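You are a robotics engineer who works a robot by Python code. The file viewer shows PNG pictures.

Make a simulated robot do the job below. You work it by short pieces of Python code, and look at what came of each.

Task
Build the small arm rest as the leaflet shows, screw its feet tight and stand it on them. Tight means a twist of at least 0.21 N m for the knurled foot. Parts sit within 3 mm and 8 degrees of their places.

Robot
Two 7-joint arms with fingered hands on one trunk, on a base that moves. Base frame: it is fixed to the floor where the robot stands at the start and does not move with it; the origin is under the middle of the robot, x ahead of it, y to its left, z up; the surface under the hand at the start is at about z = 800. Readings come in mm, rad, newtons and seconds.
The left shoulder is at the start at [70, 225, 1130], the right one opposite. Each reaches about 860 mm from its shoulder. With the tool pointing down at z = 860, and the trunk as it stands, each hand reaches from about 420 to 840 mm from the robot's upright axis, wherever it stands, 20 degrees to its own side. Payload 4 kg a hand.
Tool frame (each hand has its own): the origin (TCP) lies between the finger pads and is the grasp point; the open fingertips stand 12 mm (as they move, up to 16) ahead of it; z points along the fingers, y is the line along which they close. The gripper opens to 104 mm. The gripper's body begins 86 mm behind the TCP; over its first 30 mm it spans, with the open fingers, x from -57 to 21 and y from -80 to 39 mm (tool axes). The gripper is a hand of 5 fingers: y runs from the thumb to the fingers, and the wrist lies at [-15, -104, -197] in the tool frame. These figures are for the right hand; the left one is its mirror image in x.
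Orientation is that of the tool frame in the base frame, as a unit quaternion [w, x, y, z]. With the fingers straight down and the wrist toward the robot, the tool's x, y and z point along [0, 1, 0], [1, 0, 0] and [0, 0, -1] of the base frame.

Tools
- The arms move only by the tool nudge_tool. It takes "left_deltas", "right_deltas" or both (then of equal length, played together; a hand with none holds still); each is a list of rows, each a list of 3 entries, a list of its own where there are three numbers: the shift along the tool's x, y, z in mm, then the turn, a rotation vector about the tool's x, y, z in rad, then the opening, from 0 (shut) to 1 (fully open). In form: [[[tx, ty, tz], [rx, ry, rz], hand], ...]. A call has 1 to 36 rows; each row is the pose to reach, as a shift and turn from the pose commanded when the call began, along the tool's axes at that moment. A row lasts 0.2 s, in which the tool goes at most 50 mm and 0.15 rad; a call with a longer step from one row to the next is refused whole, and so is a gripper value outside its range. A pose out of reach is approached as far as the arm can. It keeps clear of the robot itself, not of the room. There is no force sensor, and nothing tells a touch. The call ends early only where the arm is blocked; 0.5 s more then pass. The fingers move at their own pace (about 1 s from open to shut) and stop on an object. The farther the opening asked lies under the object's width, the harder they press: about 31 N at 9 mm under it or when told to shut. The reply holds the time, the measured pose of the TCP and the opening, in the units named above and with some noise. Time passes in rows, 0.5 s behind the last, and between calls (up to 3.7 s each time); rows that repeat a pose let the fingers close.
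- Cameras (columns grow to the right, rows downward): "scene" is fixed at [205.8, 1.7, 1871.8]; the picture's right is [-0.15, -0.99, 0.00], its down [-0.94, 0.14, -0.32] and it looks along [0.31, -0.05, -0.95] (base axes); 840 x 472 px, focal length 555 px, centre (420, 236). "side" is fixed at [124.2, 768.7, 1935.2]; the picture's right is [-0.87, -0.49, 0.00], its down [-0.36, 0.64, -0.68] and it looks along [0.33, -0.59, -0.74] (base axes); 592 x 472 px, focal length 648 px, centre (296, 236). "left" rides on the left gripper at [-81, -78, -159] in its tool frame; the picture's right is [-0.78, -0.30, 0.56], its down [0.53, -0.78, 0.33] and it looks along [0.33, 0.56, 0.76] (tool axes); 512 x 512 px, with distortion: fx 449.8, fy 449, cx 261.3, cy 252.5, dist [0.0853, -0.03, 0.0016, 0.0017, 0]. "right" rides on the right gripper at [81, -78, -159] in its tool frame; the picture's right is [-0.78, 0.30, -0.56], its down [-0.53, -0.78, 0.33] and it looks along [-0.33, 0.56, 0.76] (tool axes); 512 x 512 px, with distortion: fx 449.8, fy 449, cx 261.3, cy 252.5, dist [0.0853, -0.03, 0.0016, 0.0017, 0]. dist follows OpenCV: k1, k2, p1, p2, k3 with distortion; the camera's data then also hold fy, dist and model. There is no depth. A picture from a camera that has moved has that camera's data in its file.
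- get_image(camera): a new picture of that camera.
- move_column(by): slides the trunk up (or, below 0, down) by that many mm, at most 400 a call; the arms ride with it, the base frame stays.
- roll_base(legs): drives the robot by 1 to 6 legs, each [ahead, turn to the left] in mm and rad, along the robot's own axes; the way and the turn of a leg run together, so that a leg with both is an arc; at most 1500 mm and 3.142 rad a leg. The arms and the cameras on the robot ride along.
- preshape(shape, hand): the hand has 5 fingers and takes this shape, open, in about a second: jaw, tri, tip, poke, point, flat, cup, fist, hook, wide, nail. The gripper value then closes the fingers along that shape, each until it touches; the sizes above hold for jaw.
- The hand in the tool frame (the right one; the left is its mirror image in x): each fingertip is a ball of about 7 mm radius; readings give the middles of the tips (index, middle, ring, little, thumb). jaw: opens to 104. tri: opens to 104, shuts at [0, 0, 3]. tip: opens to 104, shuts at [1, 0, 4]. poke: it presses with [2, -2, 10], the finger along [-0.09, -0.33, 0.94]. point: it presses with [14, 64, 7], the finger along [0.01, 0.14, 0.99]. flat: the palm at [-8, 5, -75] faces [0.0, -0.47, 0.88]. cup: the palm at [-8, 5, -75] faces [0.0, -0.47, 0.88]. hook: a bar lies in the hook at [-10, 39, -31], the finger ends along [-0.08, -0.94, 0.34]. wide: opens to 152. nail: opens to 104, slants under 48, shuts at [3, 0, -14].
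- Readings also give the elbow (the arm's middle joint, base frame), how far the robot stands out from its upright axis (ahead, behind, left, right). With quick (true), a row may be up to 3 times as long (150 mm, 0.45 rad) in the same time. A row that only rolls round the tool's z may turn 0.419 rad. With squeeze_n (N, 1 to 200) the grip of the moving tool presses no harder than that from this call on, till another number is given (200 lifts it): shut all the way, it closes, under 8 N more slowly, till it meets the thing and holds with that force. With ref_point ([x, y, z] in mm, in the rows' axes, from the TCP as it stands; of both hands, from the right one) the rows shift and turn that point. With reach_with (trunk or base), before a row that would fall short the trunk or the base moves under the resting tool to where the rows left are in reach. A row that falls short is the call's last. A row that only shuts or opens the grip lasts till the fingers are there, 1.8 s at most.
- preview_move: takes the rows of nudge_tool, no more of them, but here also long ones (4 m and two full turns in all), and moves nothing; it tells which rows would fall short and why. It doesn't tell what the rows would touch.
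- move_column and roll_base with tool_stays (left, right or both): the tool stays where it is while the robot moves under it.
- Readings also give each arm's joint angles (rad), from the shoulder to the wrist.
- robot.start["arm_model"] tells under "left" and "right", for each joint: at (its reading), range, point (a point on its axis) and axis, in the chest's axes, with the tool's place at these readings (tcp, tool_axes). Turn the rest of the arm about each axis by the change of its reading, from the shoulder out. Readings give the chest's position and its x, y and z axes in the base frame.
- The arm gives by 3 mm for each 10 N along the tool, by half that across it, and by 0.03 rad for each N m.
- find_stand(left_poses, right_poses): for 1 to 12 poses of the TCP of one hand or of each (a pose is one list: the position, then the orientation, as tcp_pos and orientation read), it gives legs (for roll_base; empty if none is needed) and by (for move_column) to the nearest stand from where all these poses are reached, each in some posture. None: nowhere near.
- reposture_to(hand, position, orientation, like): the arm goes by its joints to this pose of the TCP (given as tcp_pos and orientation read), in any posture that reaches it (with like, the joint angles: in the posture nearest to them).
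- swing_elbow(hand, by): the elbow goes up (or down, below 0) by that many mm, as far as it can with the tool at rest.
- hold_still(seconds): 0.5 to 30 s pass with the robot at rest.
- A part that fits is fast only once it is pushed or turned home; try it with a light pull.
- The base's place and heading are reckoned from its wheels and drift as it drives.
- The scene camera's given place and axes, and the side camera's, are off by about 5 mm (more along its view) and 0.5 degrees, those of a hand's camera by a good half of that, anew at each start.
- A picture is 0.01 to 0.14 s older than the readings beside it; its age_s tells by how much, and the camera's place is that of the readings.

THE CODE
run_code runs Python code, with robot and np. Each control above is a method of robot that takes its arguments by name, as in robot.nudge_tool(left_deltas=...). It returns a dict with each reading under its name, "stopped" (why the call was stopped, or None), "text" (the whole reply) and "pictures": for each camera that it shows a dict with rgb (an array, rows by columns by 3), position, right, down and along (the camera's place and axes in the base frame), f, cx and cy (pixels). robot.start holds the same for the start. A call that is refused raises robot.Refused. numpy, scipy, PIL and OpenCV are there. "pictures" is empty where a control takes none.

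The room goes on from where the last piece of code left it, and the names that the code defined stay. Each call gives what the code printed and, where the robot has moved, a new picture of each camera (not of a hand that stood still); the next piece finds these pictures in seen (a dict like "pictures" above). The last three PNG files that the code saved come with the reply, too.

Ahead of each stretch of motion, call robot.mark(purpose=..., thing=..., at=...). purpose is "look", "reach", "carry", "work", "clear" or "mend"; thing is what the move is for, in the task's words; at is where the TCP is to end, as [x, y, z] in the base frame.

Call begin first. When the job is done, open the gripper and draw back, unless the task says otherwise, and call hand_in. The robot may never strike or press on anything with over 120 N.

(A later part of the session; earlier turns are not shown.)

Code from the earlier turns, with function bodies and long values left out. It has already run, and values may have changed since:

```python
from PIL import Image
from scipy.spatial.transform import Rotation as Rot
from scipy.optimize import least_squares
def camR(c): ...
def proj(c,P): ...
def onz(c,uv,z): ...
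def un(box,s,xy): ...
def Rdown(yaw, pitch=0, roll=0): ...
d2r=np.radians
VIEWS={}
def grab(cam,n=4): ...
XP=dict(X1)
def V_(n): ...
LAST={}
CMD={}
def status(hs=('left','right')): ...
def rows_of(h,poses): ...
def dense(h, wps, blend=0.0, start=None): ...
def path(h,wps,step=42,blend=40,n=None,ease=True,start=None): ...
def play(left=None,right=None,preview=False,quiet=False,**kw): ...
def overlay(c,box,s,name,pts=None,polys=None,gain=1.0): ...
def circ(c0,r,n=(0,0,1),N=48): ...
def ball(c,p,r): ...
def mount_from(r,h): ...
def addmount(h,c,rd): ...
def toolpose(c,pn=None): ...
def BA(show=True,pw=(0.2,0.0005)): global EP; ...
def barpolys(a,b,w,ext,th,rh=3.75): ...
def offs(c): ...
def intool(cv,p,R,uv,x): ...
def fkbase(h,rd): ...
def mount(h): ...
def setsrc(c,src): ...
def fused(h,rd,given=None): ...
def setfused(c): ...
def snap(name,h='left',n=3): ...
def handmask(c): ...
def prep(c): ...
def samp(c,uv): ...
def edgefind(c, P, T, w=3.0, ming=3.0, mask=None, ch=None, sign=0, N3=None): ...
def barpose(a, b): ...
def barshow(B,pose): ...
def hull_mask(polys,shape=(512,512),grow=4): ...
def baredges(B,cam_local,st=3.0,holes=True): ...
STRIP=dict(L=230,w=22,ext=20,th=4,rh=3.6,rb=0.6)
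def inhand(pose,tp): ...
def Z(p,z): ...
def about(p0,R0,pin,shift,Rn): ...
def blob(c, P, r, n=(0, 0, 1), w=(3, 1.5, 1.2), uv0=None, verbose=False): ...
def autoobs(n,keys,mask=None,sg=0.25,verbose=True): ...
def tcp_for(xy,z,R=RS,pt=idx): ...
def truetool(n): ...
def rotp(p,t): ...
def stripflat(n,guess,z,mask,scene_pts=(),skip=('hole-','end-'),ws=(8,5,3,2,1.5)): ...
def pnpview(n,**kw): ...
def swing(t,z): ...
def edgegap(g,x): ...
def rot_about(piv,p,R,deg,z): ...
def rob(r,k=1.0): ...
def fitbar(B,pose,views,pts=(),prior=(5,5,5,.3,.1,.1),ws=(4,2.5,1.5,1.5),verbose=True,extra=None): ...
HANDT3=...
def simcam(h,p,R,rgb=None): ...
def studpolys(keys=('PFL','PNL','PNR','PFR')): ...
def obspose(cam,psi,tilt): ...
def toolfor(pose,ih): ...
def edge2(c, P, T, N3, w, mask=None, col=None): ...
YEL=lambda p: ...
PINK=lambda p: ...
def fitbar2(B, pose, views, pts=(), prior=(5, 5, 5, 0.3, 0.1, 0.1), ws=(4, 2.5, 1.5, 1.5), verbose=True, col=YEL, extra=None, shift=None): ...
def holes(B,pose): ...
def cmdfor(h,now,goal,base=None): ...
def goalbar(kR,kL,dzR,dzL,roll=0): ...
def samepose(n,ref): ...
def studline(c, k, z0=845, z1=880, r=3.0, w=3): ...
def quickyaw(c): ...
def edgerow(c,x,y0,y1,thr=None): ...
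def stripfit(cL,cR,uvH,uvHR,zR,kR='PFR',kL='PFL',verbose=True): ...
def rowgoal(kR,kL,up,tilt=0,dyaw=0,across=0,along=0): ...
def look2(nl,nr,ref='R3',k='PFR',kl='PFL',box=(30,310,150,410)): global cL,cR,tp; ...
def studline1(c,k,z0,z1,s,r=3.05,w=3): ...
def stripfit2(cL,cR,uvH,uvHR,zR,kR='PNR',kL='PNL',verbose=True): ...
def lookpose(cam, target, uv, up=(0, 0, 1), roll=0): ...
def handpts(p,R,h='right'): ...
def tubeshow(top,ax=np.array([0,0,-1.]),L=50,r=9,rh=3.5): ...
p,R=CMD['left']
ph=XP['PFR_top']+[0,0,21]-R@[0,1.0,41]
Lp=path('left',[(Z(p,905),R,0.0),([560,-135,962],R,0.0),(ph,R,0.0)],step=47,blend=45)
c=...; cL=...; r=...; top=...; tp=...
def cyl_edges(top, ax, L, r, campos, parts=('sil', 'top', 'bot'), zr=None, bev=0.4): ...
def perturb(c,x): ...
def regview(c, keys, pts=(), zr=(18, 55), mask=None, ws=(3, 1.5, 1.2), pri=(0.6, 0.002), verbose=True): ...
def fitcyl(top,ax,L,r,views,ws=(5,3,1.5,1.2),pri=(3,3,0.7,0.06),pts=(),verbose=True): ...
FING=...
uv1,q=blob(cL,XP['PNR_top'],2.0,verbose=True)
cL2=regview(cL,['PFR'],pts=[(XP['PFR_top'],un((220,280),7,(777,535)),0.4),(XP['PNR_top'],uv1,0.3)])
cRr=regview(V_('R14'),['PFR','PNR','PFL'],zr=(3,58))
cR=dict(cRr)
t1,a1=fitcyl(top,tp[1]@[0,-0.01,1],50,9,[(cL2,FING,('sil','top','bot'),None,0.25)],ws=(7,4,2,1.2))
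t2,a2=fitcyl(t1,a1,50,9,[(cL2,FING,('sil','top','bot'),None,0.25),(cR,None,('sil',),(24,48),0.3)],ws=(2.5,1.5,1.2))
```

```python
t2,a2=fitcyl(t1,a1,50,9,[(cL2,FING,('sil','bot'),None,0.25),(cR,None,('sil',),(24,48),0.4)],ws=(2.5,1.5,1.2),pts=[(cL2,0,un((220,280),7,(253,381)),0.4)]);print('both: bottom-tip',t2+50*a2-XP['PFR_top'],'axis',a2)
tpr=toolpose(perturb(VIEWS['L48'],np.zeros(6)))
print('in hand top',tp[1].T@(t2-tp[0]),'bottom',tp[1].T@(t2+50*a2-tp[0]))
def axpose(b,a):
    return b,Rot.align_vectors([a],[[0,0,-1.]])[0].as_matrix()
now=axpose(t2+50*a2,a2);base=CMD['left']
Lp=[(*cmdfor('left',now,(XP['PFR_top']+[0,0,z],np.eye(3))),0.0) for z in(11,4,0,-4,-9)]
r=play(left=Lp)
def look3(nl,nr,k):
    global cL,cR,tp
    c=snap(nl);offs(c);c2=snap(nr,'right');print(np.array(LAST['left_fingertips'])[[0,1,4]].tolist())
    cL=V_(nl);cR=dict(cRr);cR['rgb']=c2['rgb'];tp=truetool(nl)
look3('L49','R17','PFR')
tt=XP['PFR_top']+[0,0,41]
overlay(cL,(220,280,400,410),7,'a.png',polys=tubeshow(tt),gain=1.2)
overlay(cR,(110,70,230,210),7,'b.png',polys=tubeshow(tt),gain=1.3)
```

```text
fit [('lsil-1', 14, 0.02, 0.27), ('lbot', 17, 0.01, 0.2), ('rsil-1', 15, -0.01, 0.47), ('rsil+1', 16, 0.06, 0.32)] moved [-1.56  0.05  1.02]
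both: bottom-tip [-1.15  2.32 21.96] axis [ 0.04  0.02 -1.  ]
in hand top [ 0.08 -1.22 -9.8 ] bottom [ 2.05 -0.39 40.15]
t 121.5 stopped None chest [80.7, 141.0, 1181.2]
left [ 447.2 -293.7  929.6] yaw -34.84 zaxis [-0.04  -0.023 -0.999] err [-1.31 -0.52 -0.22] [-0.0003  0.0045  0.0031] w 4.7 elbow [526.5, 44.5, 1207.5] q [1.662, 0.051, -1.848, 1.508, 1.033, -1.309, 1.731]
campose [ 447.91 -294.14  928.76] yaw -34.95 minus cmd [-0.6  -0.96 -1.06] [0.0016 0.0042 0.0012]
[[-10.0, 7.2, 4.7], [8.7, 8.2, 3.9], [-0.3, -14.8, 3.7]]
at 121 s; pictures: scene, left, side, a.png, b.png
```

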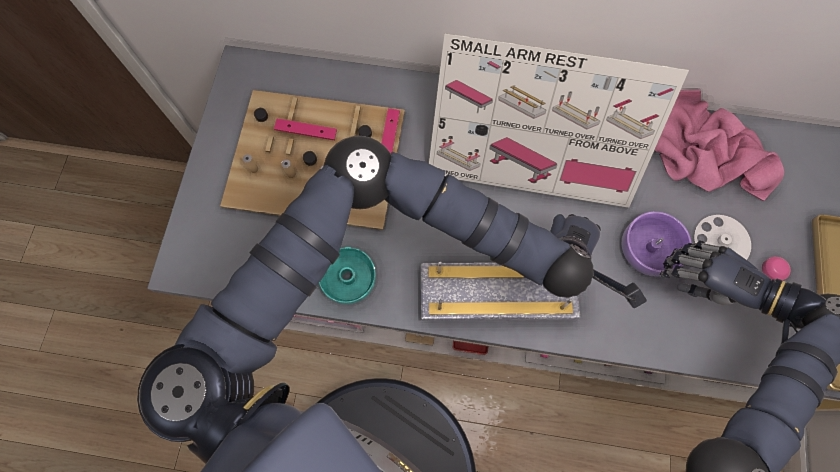

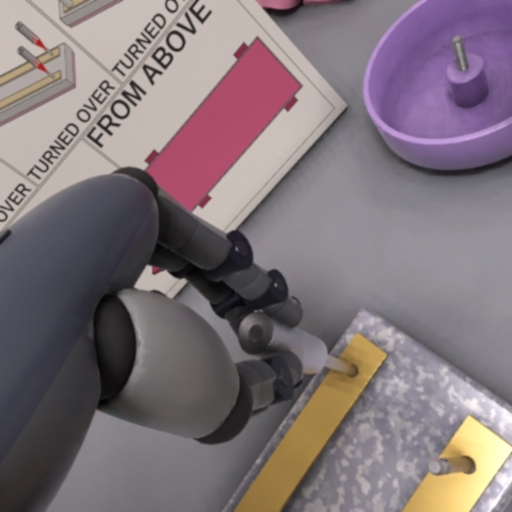

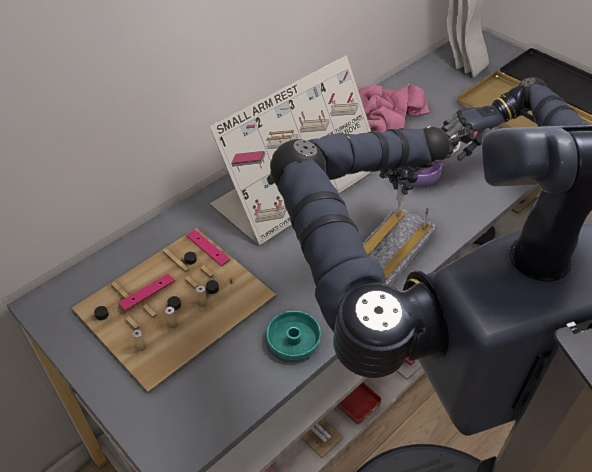

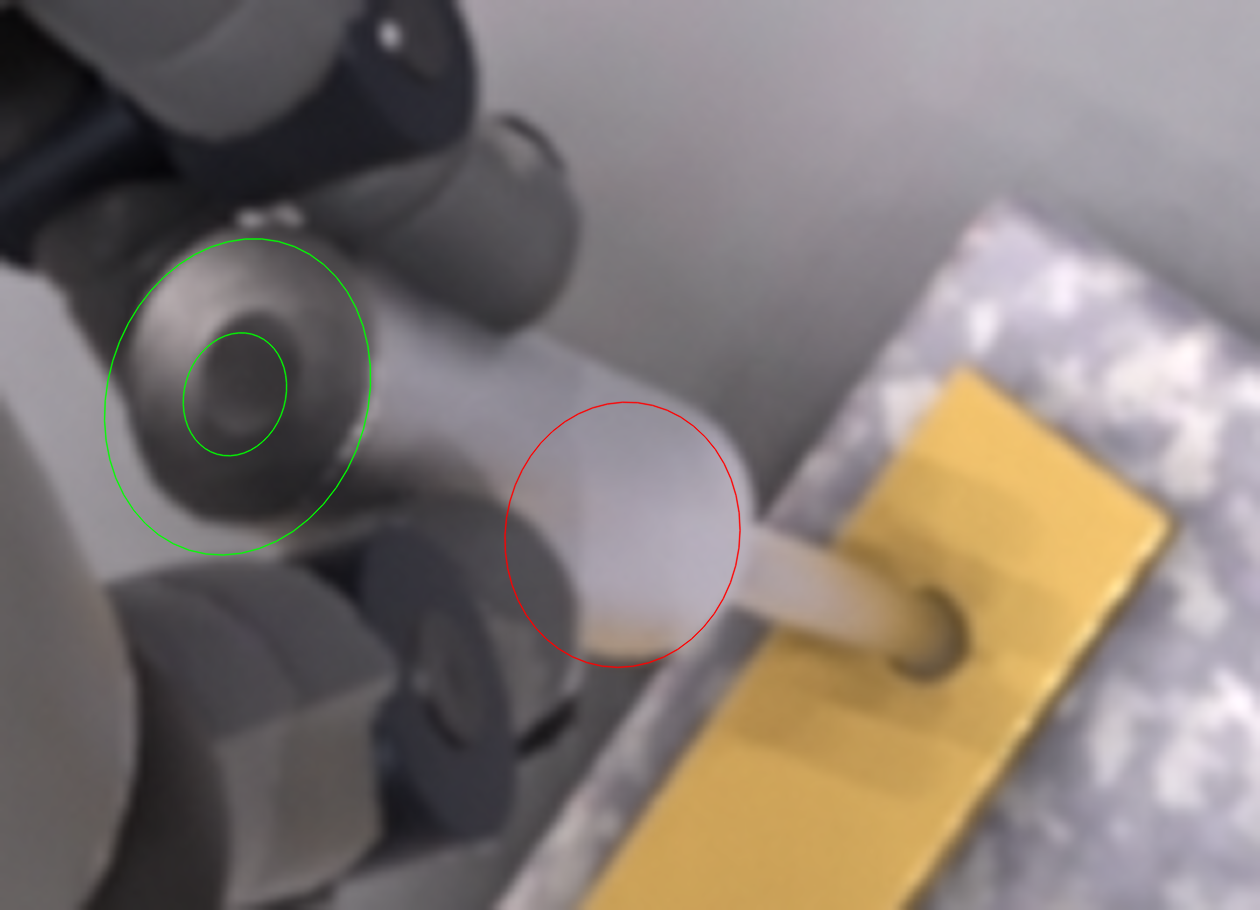

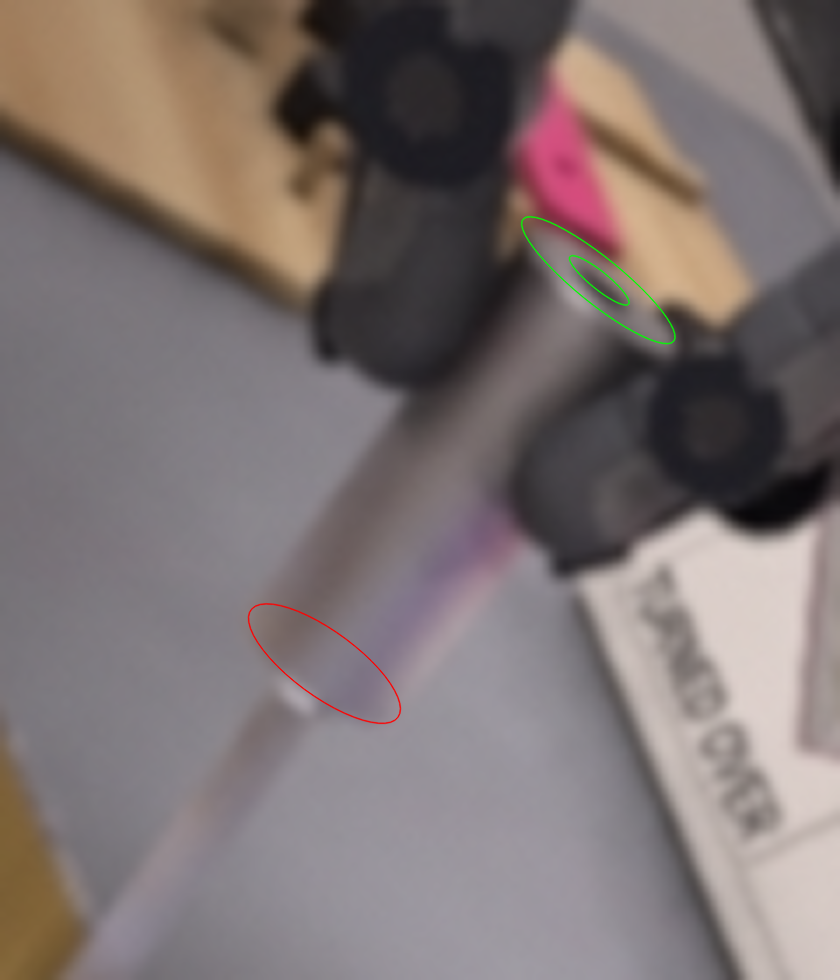

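```python
uv1,q=blob(cL,XP['PNR_top'],2.0);cL2=regview(cL,['PFR','PNR'],pts=[(XP['PNR_top'],uv1,0.3)],zr=(28,52))
def zon(c,k,uv,z0=820,z1=910):
    zs=np.arange(z0,z1,.05);P=np.c_[np.tile(XP[k+'_top'][:2],(len(zs),1)),zs];e=np.linalg.norm(proj(c,P)-uv,axis=1);return zs[e.argmin()],e.min()
print(zon(cL2,'PFR',un((220,280),7,(925,636))))
# strip A's top from its two long outlines
poseA=fitbar2(STRIP,barpose(Z(XP['PFR_top'],835),Z(XP['PFL_top'],835)),[(V_('L43'),HANDT3,('end+1','hole'),0.3),(cL2,FING,('end+1','hole'),0.3)],ws=(4,2,1.5),prior=(1,1,3,.003,.003,.01));print(holes(STRIP,poseA))
```

```text
reg left [0.39 0.32 0.21] [ 3.1  1.6 -0.7] [('PFRsil-1', 16, 0.07), ('PFRsil+1', 16, 0.09), ('PNRsil-1', 16, 0.14), ('PNRsil+1', 15, -0.55)] [[0.16, 0.63]]
(np.float64(833.2999999999879), np.float64(0.8062619518926792))
   left side-1 36 out -1.02 sd 0.43;   left side+1 49 out -0.13 sd 0.08;   left end-1 3 out 1.35 sd 0.08;   left side-1 36 out -0.09 sd 0.21;   left side+1 33 out -1.17 sd 0.10;   left end-1 13 out -0.02 sd 0.05;
    moved [ 0.4   0.28 -0.32] [ 0.11 -0.13  0.2 ] sd [0.05 0.21 0.33] [0.17 0.15 0.11] view shift [] []
(array([477.88, -64.03, 835.07]), array([ 446.69, -291.91,  835.57]))
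at 121 s; pictures: none, as the robot has not moved
```

```python
def setdown(dz,op=0.38,shift=(0,0,0)):
    p,R=CMD['left'];p=p+np.array(shift,float)
    return play(left=[(p+[0,0,dz*f],R,0.0) for f in(0.2,0.5,0.78,0.94,1.0)]+[(p+[0,0,dz],R,op)],quiet=True)
def reach_spacer(k,yaw,name,via=None):
    p,R=CMD['left'];RS=Rdown(d2r(yaw));ps=XP[k]-RS@[0,-1.2,-9.5];d=Z(ps-p,0);d/=np.linalg.norm(d)
    Lp=path('left',[(Z(p,935),R,0.40)]+(via or [])+[(Z(ps-60*d,925),RS,0.42),(Z(ps,888),RS,0.42),(ps,RS,0.42)],step=48,blend=40)
    r=play(left=Lp,preview=True);assert 'every row' in r['text']
    robot.mark(purpose='reach',thing='spacer',at=ps.round().tolist())
    r=play(left=Lp);c=snap(name);offs(c);autoobs(name,[k])
    overlay(V_(name),(160,240,400,480),4,'a.png',polys=tubeshow(XP[k]),gain=1.3)
    c=grab('right',3);c2=dict(cRr);c2['rgb']=c['rgb'];overlay(c2,(0,0,280,280),3.5,'b.png',polys=[circ(XP[k+'_top'],2.0) for k in('PNR','PFR','PFL')],gain=1.2)
robot.mark(purpose='carry',thing='spacer',at=[448,-294,876])
r=setdown(-53.7,shift=(-0.2,0.6,0));status(['left'])
c=snap('L50');overlay(V_('L50'),(220,280,400,410),6,'c.png',polys=tubeshow(Z(XP['PFR_top'],885)),gain=1.2)
reach_spacer('S3',-35,'L51')
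```

```text
t 124.1 stopped None chest [80.7, 141.1, 1181.6]
left [ 448.9 -292.9  877. ] yaw -34.84 zaxis [-0.04  -0.023 -0.999] err [ 0.59 -0.32  0.88] [-0.0003  0.0045  0.0031] w 39.3 elbow [523.9, 38.4, 1175.2] q [1.573, 0.031, -1.911, 1.47, 0.944, -1.253, 1.78]
14 rows: every row is in reach
left fingertips at the last pose, as now bent (base frame): [[731.0, 107.0, 843.0], [741.0, 122.0, 843.0], [723.0, 154.0, 903.0], [729.0, 165.0, 910.0], [691.0, 146.0, 844.0]]
t 127.3 stopped None chest [79.7, 140.3, 1178.6]
left [714.5 130.9 846.7] yaw -35.08 zaxis [-0.003  0.001 -1.   ] err [ 1.05 -0.02 -0.42] [ 0.0009  0.0027 -0.0013] w 42.1 elbow [538.1, 467.2, 1175.8] q [1.744, 1.438, -2.206, 1.979, 0.78, -0.709, 1.07]
campose [713.31 130.39 846.79] yaw -35.16 minus cmd [-0.14 -0.53 -0.33] [ 0.0004  0.0024 -0.0028]
L51 S3 [ 0.82 -2.57] 0.22 |
at 127 s; pictures: scene, left, side, c.png, a.png, b.png
```

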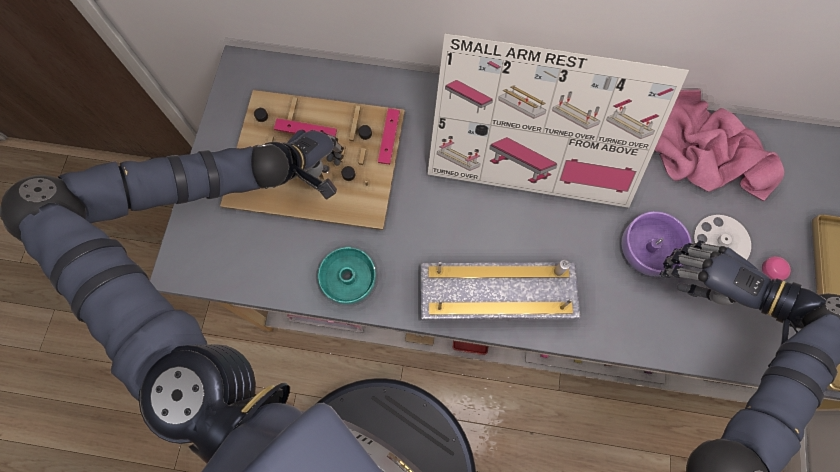

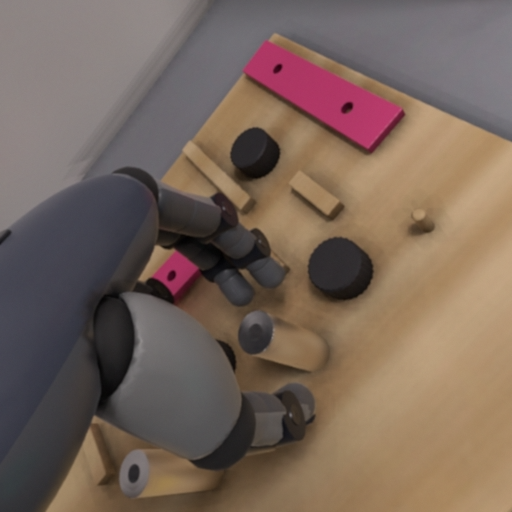

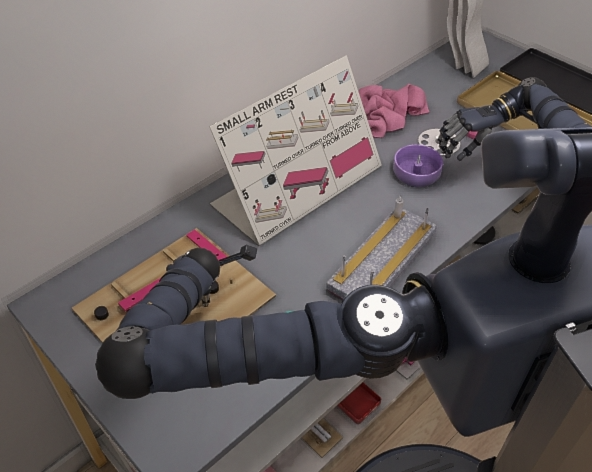

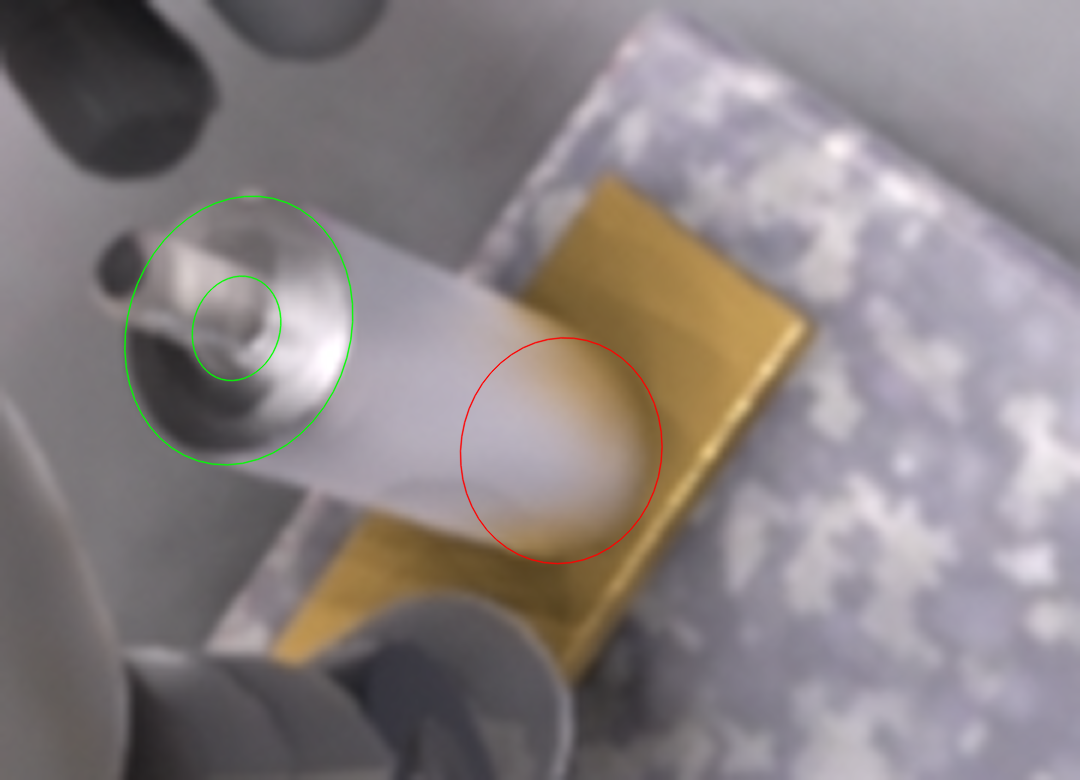

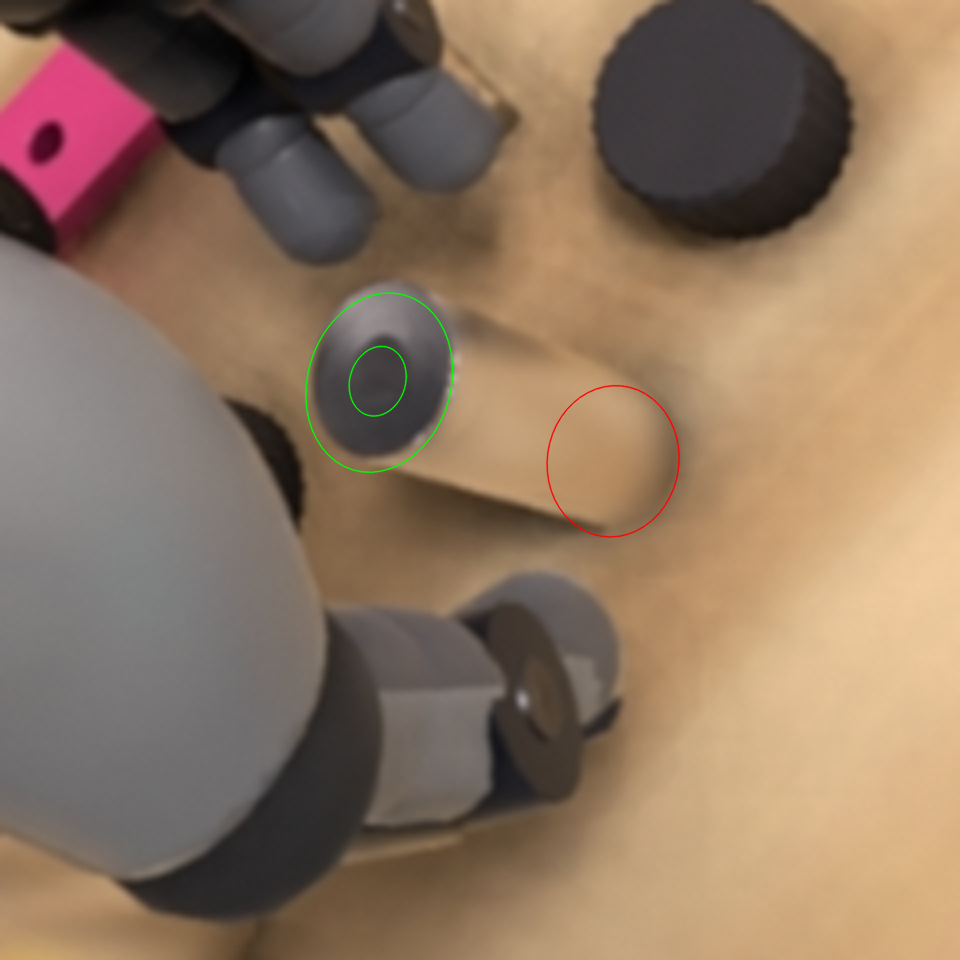

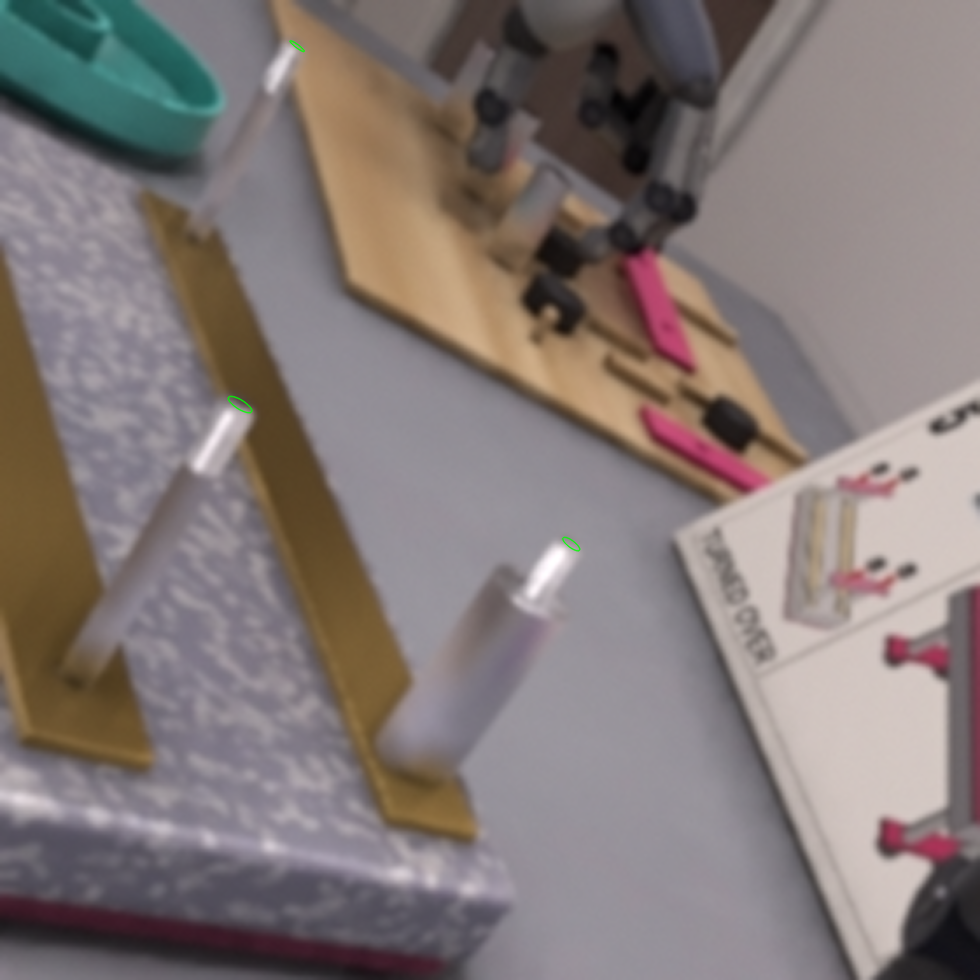

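```python
def carry_spacer(k,nl,nr,yaw=None,adj=(0,0,0),via=None):
    global top,ph
    p,R=CMD['left'];p=p+R@np.array(adj,float);R2=R if yaw is None else Rdown(d2r(yaw))
    r=play(left=[(p,R,0.42),(p,R,0.0)] if np.any(adj) else [(p,R,0.0)],squeeze_n=12,quiet=True);print('width',r['left_grip_width'],np.array(LAST['left_fingertips'])[[0,1,4]].tolist())
    assert r['left_grip_width']>2
    ph=XP[k+'_top']+[0,0,22]-R2@[1.0,-0.8,40.3];d=Z(ph-p,0);d/=np.linalg.norm(d)
    Lp=path('left',[(Z(p,925),R,0.0)]+(via or [(Z(p+90*d,961),R,0.0)])+[(ph,R2,0.0)],step=47,blend=35)
    r=play(left=Lp,preview=True);assert 'every row' in r['text']
    robot.mark(purpose='carry',thing='spacer',at=Z(ph,876).round().tolist())
    r=play(left=Lp);look3(nl,nr,k)
    top=tp[0]+tp[1]@[0,-1.2,-9.7];ax=tp[1]@[0.02,0.01,1]
    overlay(cL,(220,280,400,410),7,'a.png',polys=tubeshow(top,ax)+[circ(XP[k+'_top'],2.0)],gain=1.2)
    u=proj(cR,XP[k+'_top'])[0].astype(int);x0=max(u[0]-35,0);y0=max(u[1]-110,0)
    overlay(cR,(x0,y0,x0+120,y0+140),7,'b.png',polys=tubeshow(top,ax)+[circ(XP[k+'_top'],2.0)],gain=1.3)
carry_spacer('PNR','L52','R18',adj=(0.2,0.9,0))
```

```text
width 7.6 [[-8.8, 9.9, 5.1], [8.6, 10.2, 4.7], [0.1, -15.7, 3.2]]
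15 rows: every row is in reach
left fingertips at the last pose, as now bent (base frame): [[380.0, -298.0, 956.0], [390.0, -283.0, 957.0], [386.0, -260.0, 1017.0], [390.0, -250.0, 1023.0], [365.0, -276.0, 958.0]]
t 132.7 stopped None chest [79.4, 142.0, 1182.7]
left [ 375.9 -285.2  960.9] yaw -34.97 zaxis [-0.001  0.002 -1.   ] err [-1.46 -0.83 -0.18] [0.0018 0.0009 0.0005] w 7.0 elbow [502.8, 19.3, 1211.0] q [1.667, -0.058, -1.738, 1.587, 1.033, -1.531, 1.808]
campose [ 375.86 -284.64  961.48] yaw -35.12 minus cmd [-1.5  -0.27  0.4 ] [ 0.0019  0.0022 -0.002 ]
[[-9.3, 9.7, 3.8], [8.3, 10.1, 3.8], [0.4, -12.6, 3.0]]
at 133 s; pictures: scene, left, side, a.png, b.png
```

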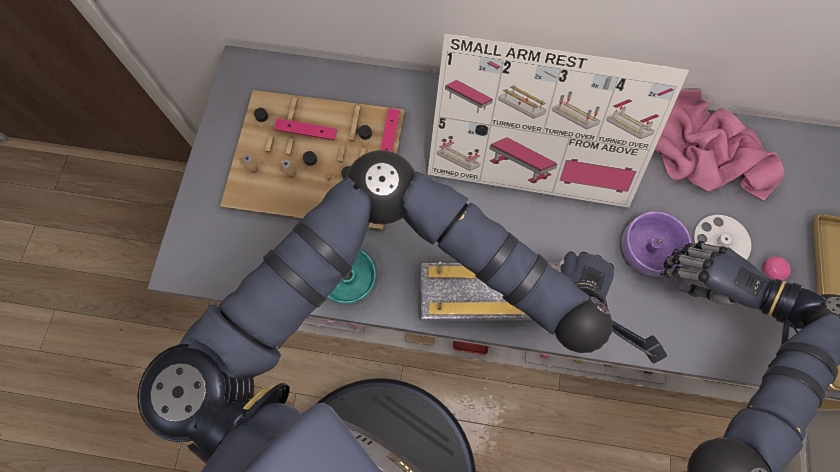

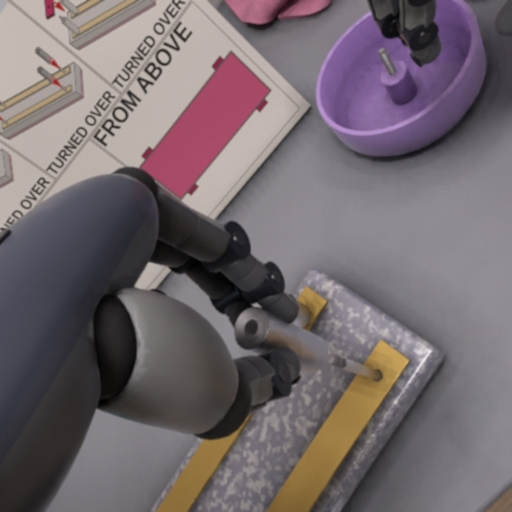

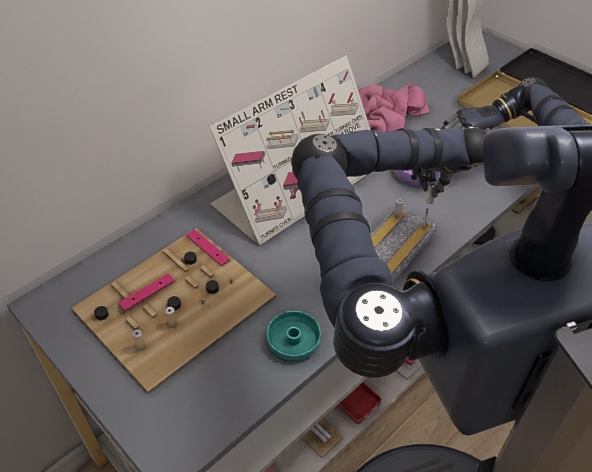

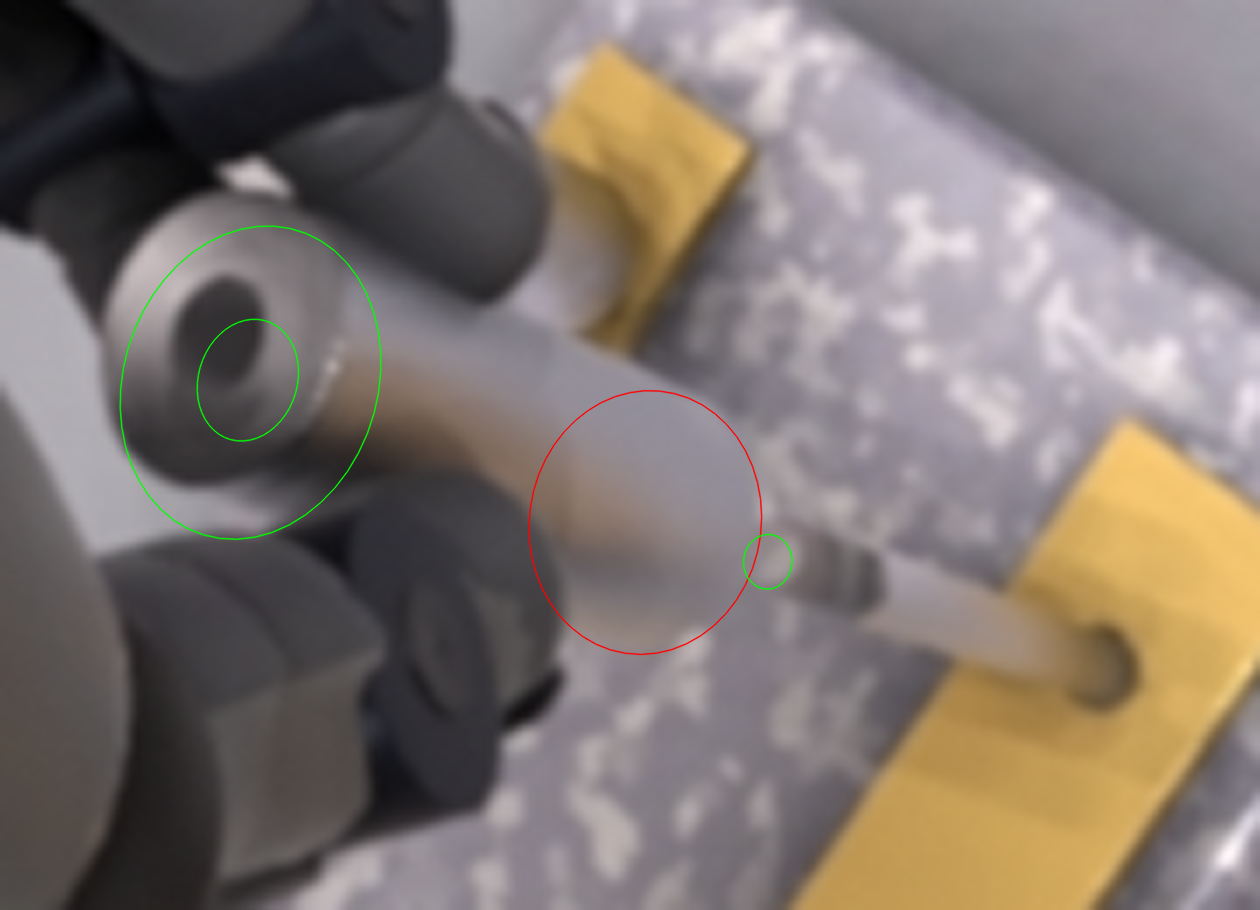

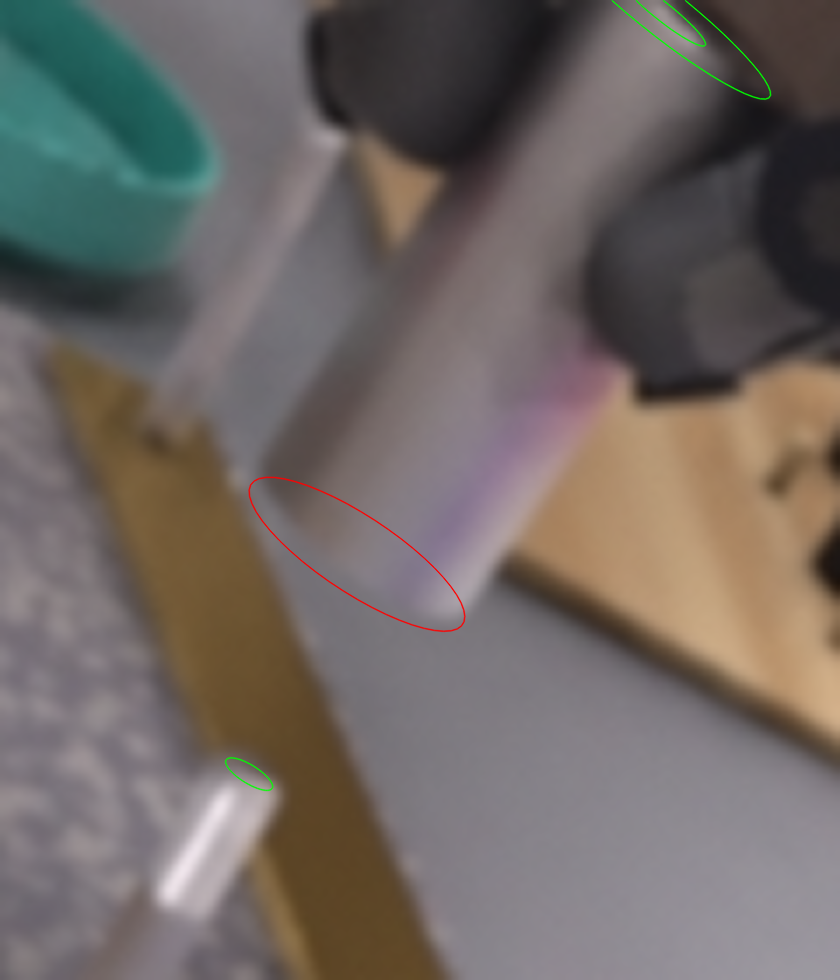

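```python
def enh(c,box,s,name,polys=None,lo=2,hi=98):
    x0,y0,x1,y1=box;im=np.asarray(c['rgb'],np.float32);sub=im[y0:y1,x0:x1];a,b=np.percentile(sub,lo),np.percentile(sub,hi)
    c2=dict(c);c2['rgb']=np.clip((im-a)/(b-a)*255,0,255);return overlay(c2,box,s,name,polys=polys)
def fit_spacer(k,uvtop,uvtip,useR=True,keys=None,extra=()):
    global cL2,t2,a2
    cL2=regview(cL,keys or [k],pts=[(XP[k+'_top'],uvtip,0.4)]+list(extra))
    z0=(tp[0]+tp[1]@[0,0,-9.7])[2];t0=onz(cL2,uvtop,z0);b0=tp[0]+tp[1]@[1,-0.8,40.3]
    t1,a1=fitcyl(t0,b0-t0,50,9,[(cL2,FING,('sil','bot'),(18,48),0.25)],ws=(4,3,2,1.2),pts=[(cL2,0,uvtop,0.4)]);print('left only: bottom-tip',t1+50*a1-XP[k+'_top'],'axis',a1)
    t2,a2=t1,a1
    if useR:
        t2,a2=fitcyl(t1,a1,50,9,[(cL2,FING,('sil','bot'),(18,48),0.25),(cR,None,('sil','bot'),(24,48),0.4)],ws=(3,2,1.5),pts=[(cL2,0,uvtop,0.4)]);print('both: bottom-tip',t2+50*a2-XP[k+'_top'],'axis',a2)
    print('in hand top',tp[1].T@(t2-tp[0]),'bottom',tp[1].T@(t2+50*a2-tp[0]))
    i1=enh(cL2,(275,315,355,395),9,None,lo=15,hi=92);i2=enh(cL2,(275,315,355,395),9,None,polys=tubeshow(t2,a2)+[circ(XP[k+'_top'],2.0)],lo=15,hi=92)
    Image.fromarray(np.hstack([i1,i2])).save('a.png')
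    if useR:
        u=proj(cR,XP[k+'_top'])[0].astype(int);x0=max(u[0]-35,0);y0=max(u[1]-110,0)
        overlay(cR,(x0,y0,x0+120,y0+140),7,'b.png',polys=tubeshow(t2,a2)+[circ(XP[k+'_top'],2.0)],gain=1.3)
fit_spacer('PNR',un((220,280),7,(218,335)),un((220,280),7,(775,555)))
```

```text
reg left [0.13 0.4  0.06] [ 1.2 -0.4  0.5] [('PNRsil-1', 22, 0.17), ('PNRsil+1', 24, 0.09)] [[0.02, 0.05]]
 fit [('lsil-1', 12, 0.02, 0.21), ('lbot', 12, 0.08, 0.52)] moved [-0.09 -0.01  0.14]
left only: bottom-tip [-1.4  -0.03 22.63] axis [-0.05  0.03 -1.  ]
 fit [('lsil-1', 12, -0.02, 0.25), ('lbot', 13, 0.17, 0.65), ('rsil-1', 13, -0.03, 0.31), ('rsil+1', 15, -0.09, 0.32), ('rbot', 17, -0.21, 0.29)] moved [-0.66 -0.11  1.  ]
both: bottom-tip [-1.7  -0.08 23.62] axis [-0.04  0.03 -1.  ]
in hand top [  1.1    1.56 -10.85] bottom [ 1.02 -0.97 39.09]
at 133 s; pictures: a.png, b.png
```

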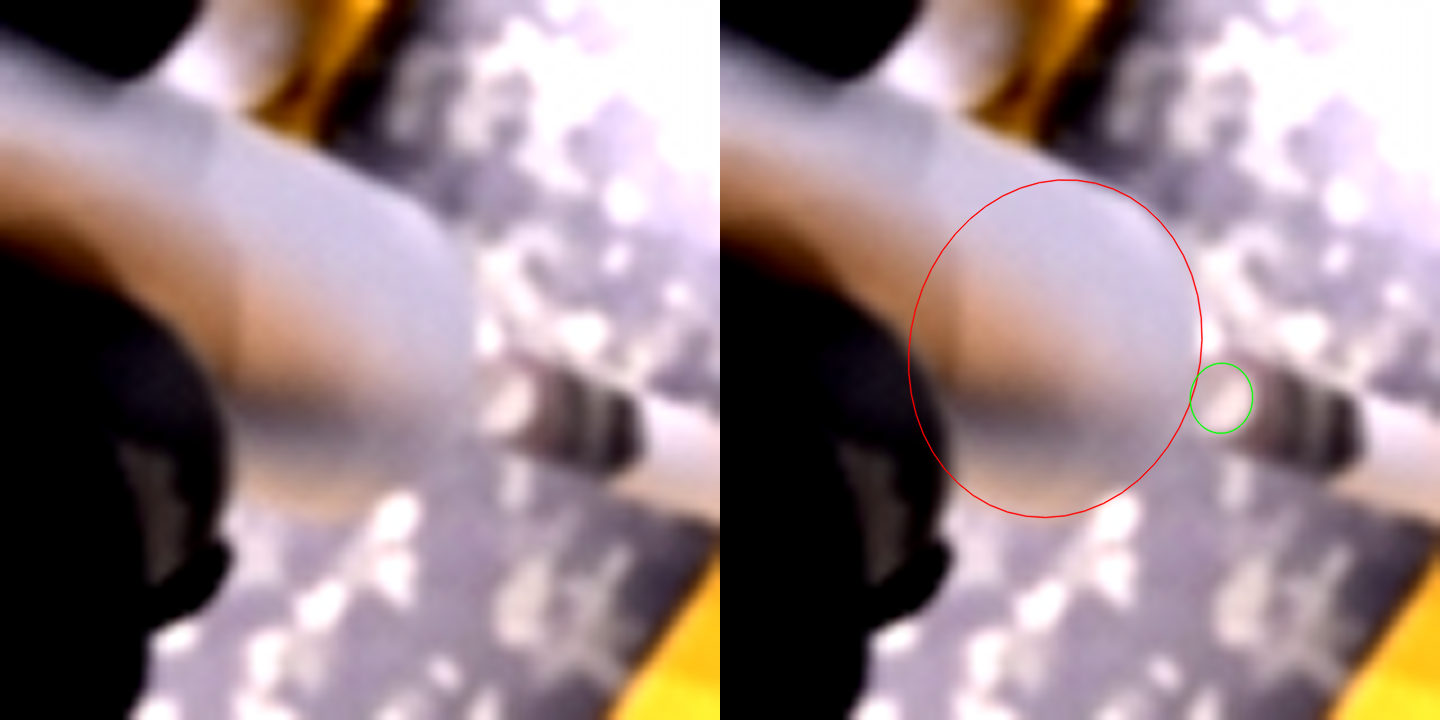

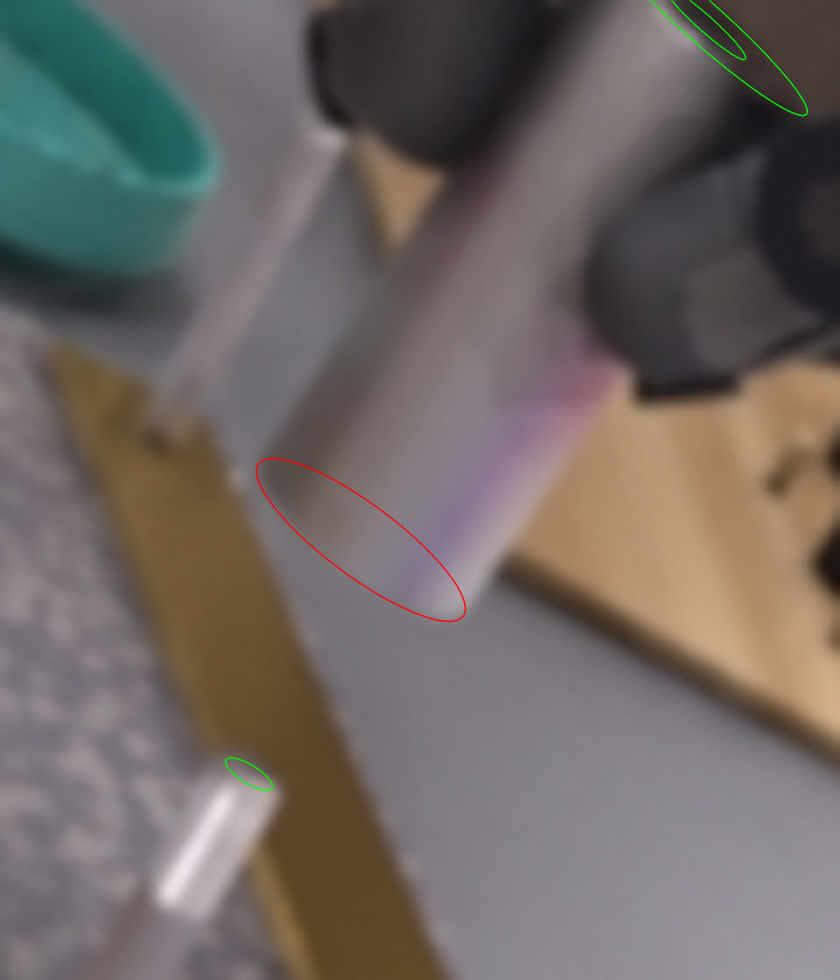

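```python
def enter(k,nl,nr,d=(0,0,0)):
    now=axpose(t2+50*a2+np.array(d,float),a2)
    Lp=[(*cmdfor('left',now,(XP[k+'_top']+[0,0,z],np.eye(3))),0.0) for z in(11,4,0,-4,-9)]
    r=play(left=Lp);prev=cL;look3(nl,nr,k);tt=XP[k+'_top']+[0,0,41]
    i1=overlay(cL,(220,290,380,400),5,None,polys=tubeshow(tt),gain=1.2);i0=overlay(prev,(220,290,380,400),5,None,gain=1.2);Image.fromarray(np.vstack([i0,i1])).save('a.png')
    u=proj(cR,XP[k+'_top'])[0].astype(int);x0=max(u[0]-45,0);y0=max(u[1]-90,0)
    overlay(cR,(x0,y0,x0+120,y0+140),6,'b.png',polys=tubeshow(tt),gain=1.3)
enter('PNR','L53','R19',(0.25,0,0))
```

```text
t 134.1 stopped None chest [79.7, 140.4, 1181.8]
left [ 377.4 -284.2  929.2] yaw -35.08 zaxis [ 0.046 -0.032 -0.998] err [ 0.3  -1.07  0.69] [-0.0026 -0.0019 -0.0013] w 7.0 elbow [498.4, 20.7, 1150.6] q [1.478, -0.047, -1.663, 1.611, 0.789, -1.639, 1.784]
campose [ 377.   -283.91  929.8 ] yaw -35.08 minus cmd [-0.1  -0.78  1.29] [-0.0025 -0.0011 -0.0014]
[[-9.3, 9.7, 3.8], [7.6, 9.7, 3.1], [0.4, -12.6, 3.0]]
at 134 s; pictures: scene, left, side, a.png, b.png
```

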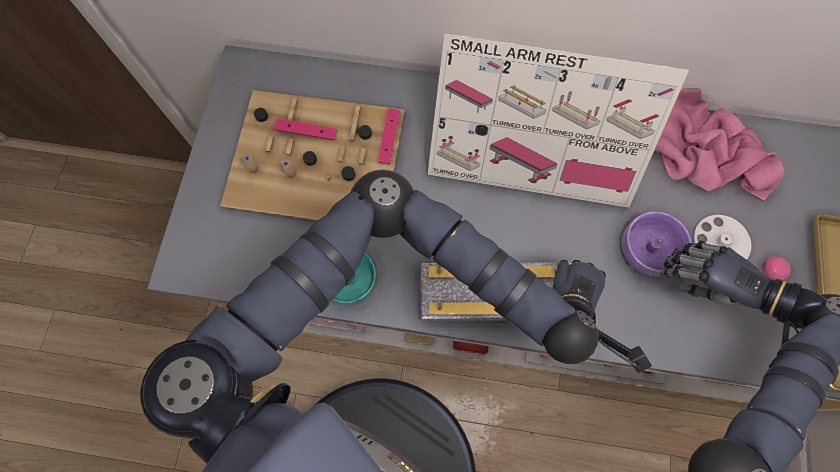

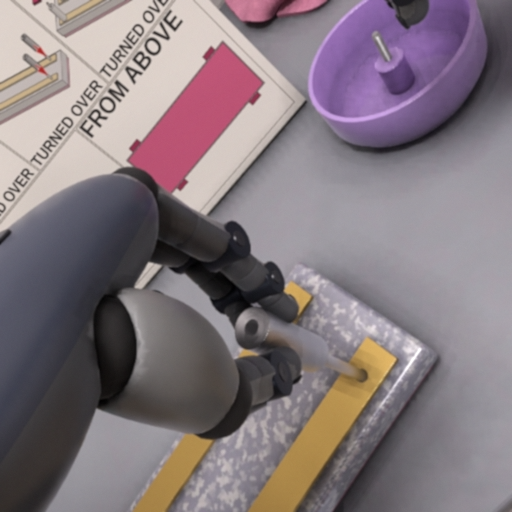

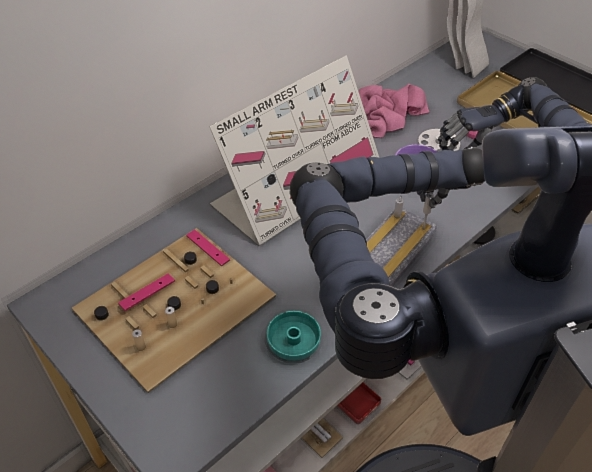

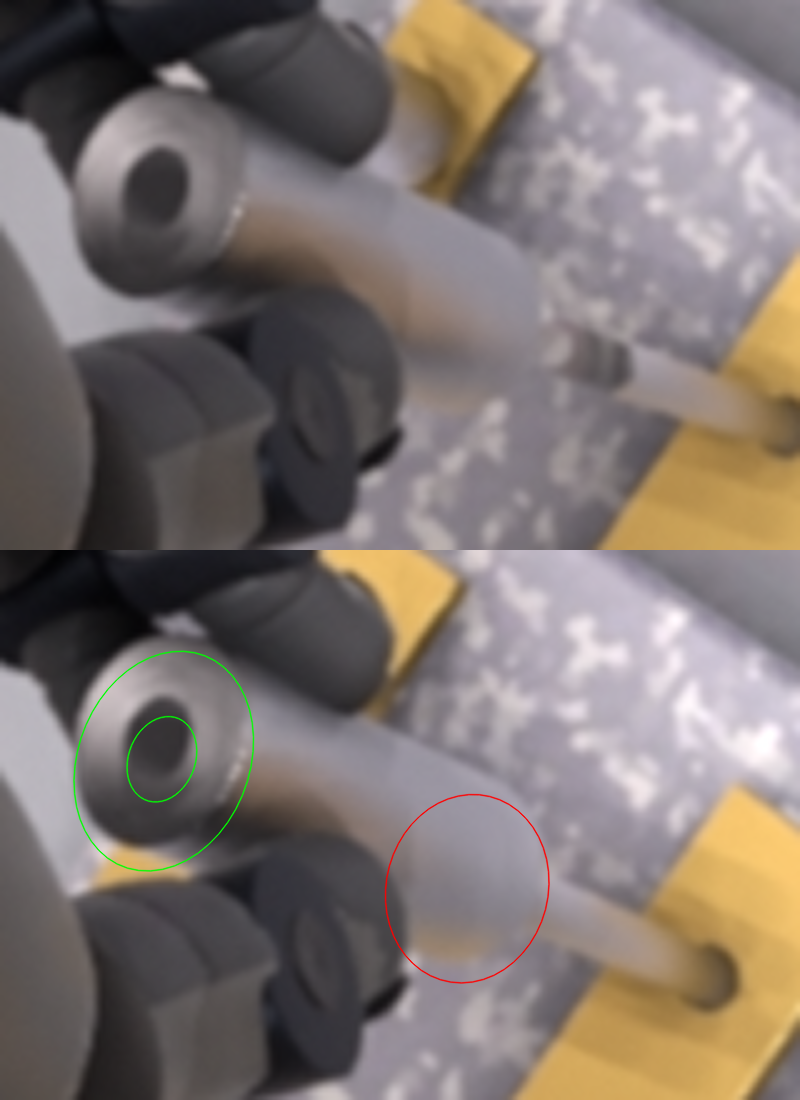

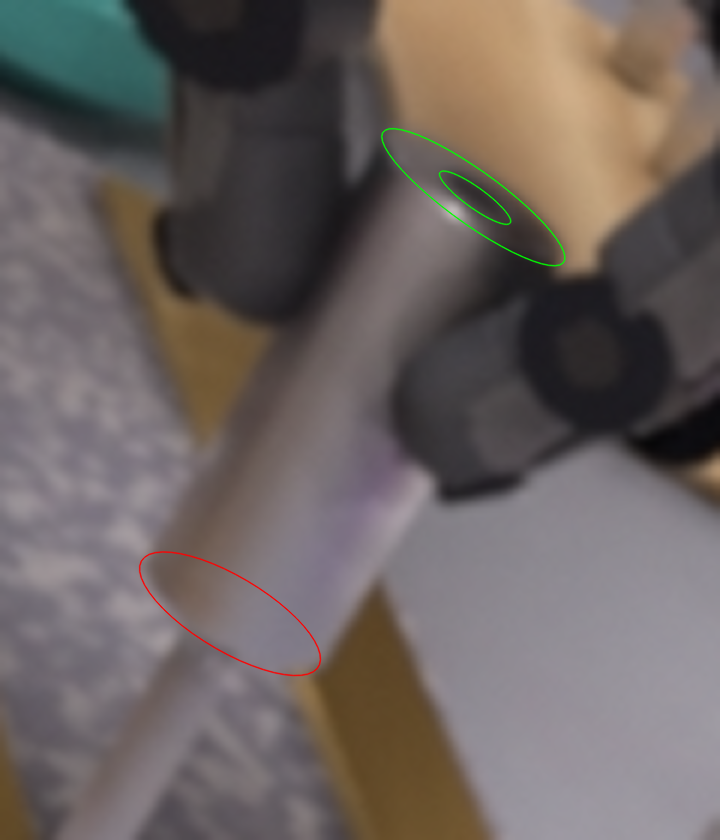

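```python
robot.mark(purpose='carry',thing='spacer',at=[377,-283,875])
r=setdown(-54.0,shift=(-0.2,0.5,0));status(['left'])
c=snap('L54');overlay(V_('L54'),(220,280,400,410),6,'c.png',polys=tubeshow(Z(XP['PNR_top'],885)),gain=1.2)
XP['S2']=XP['S2']+[0.6,-0.3,0]
reach_spacer('S2',-27,'L55')
```

```text
t 136.7 stopped None chest [79.8, 140.5, 1181.4]
left [ 376.6 -282.9  874.9] yaw -34.92 zaxis [ 0.046 -0.032 -0.998] err [-0.3  -0.27  0.39] [-0.0027 -0.0019  0.0013] w 38.6 elbow [494.2, 29.5, 1092.1] q [1.302, -0.045, -1.649, 1.566, 0.613, -1.63, 1.744]
16 rows: every row is in reach
left fingertips at the last pose, as now bent (base frame): [[757.0, 186.0, 843.0], [765.0, 201.0, 843.0], [742.0, 232.0, 903.0], [747.0, 243.0, 910.0], [712.0, 219.0, 844.0]]
t 140.3 stopped None chest [78.7, 141.1, 1182.2]
left [737.5 206.9 847. ] yaw -27.07 zaxis [ 0.002 -0.003 -1.   ] err [ 1.12 -0.64 -0.14] [-0.0034 -0.0021 -0.0012] w 42.0 elbow [502.8, 509.0, 1179.6] q [1.11, 1.609, -1.574, 1.941, 0.813, -0.668, 1.005]
campose [736.78 206.47 847.4 ] yaw -27.15 minus cmd [ 0.4  -1.07  0.26] [-0.0044 -0.0015 -0.0026]
L55 S2 [3.16 0.11] 0.31 |
at 140 s; pictures: scene, left, side, c.png, a.png, b.png
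```

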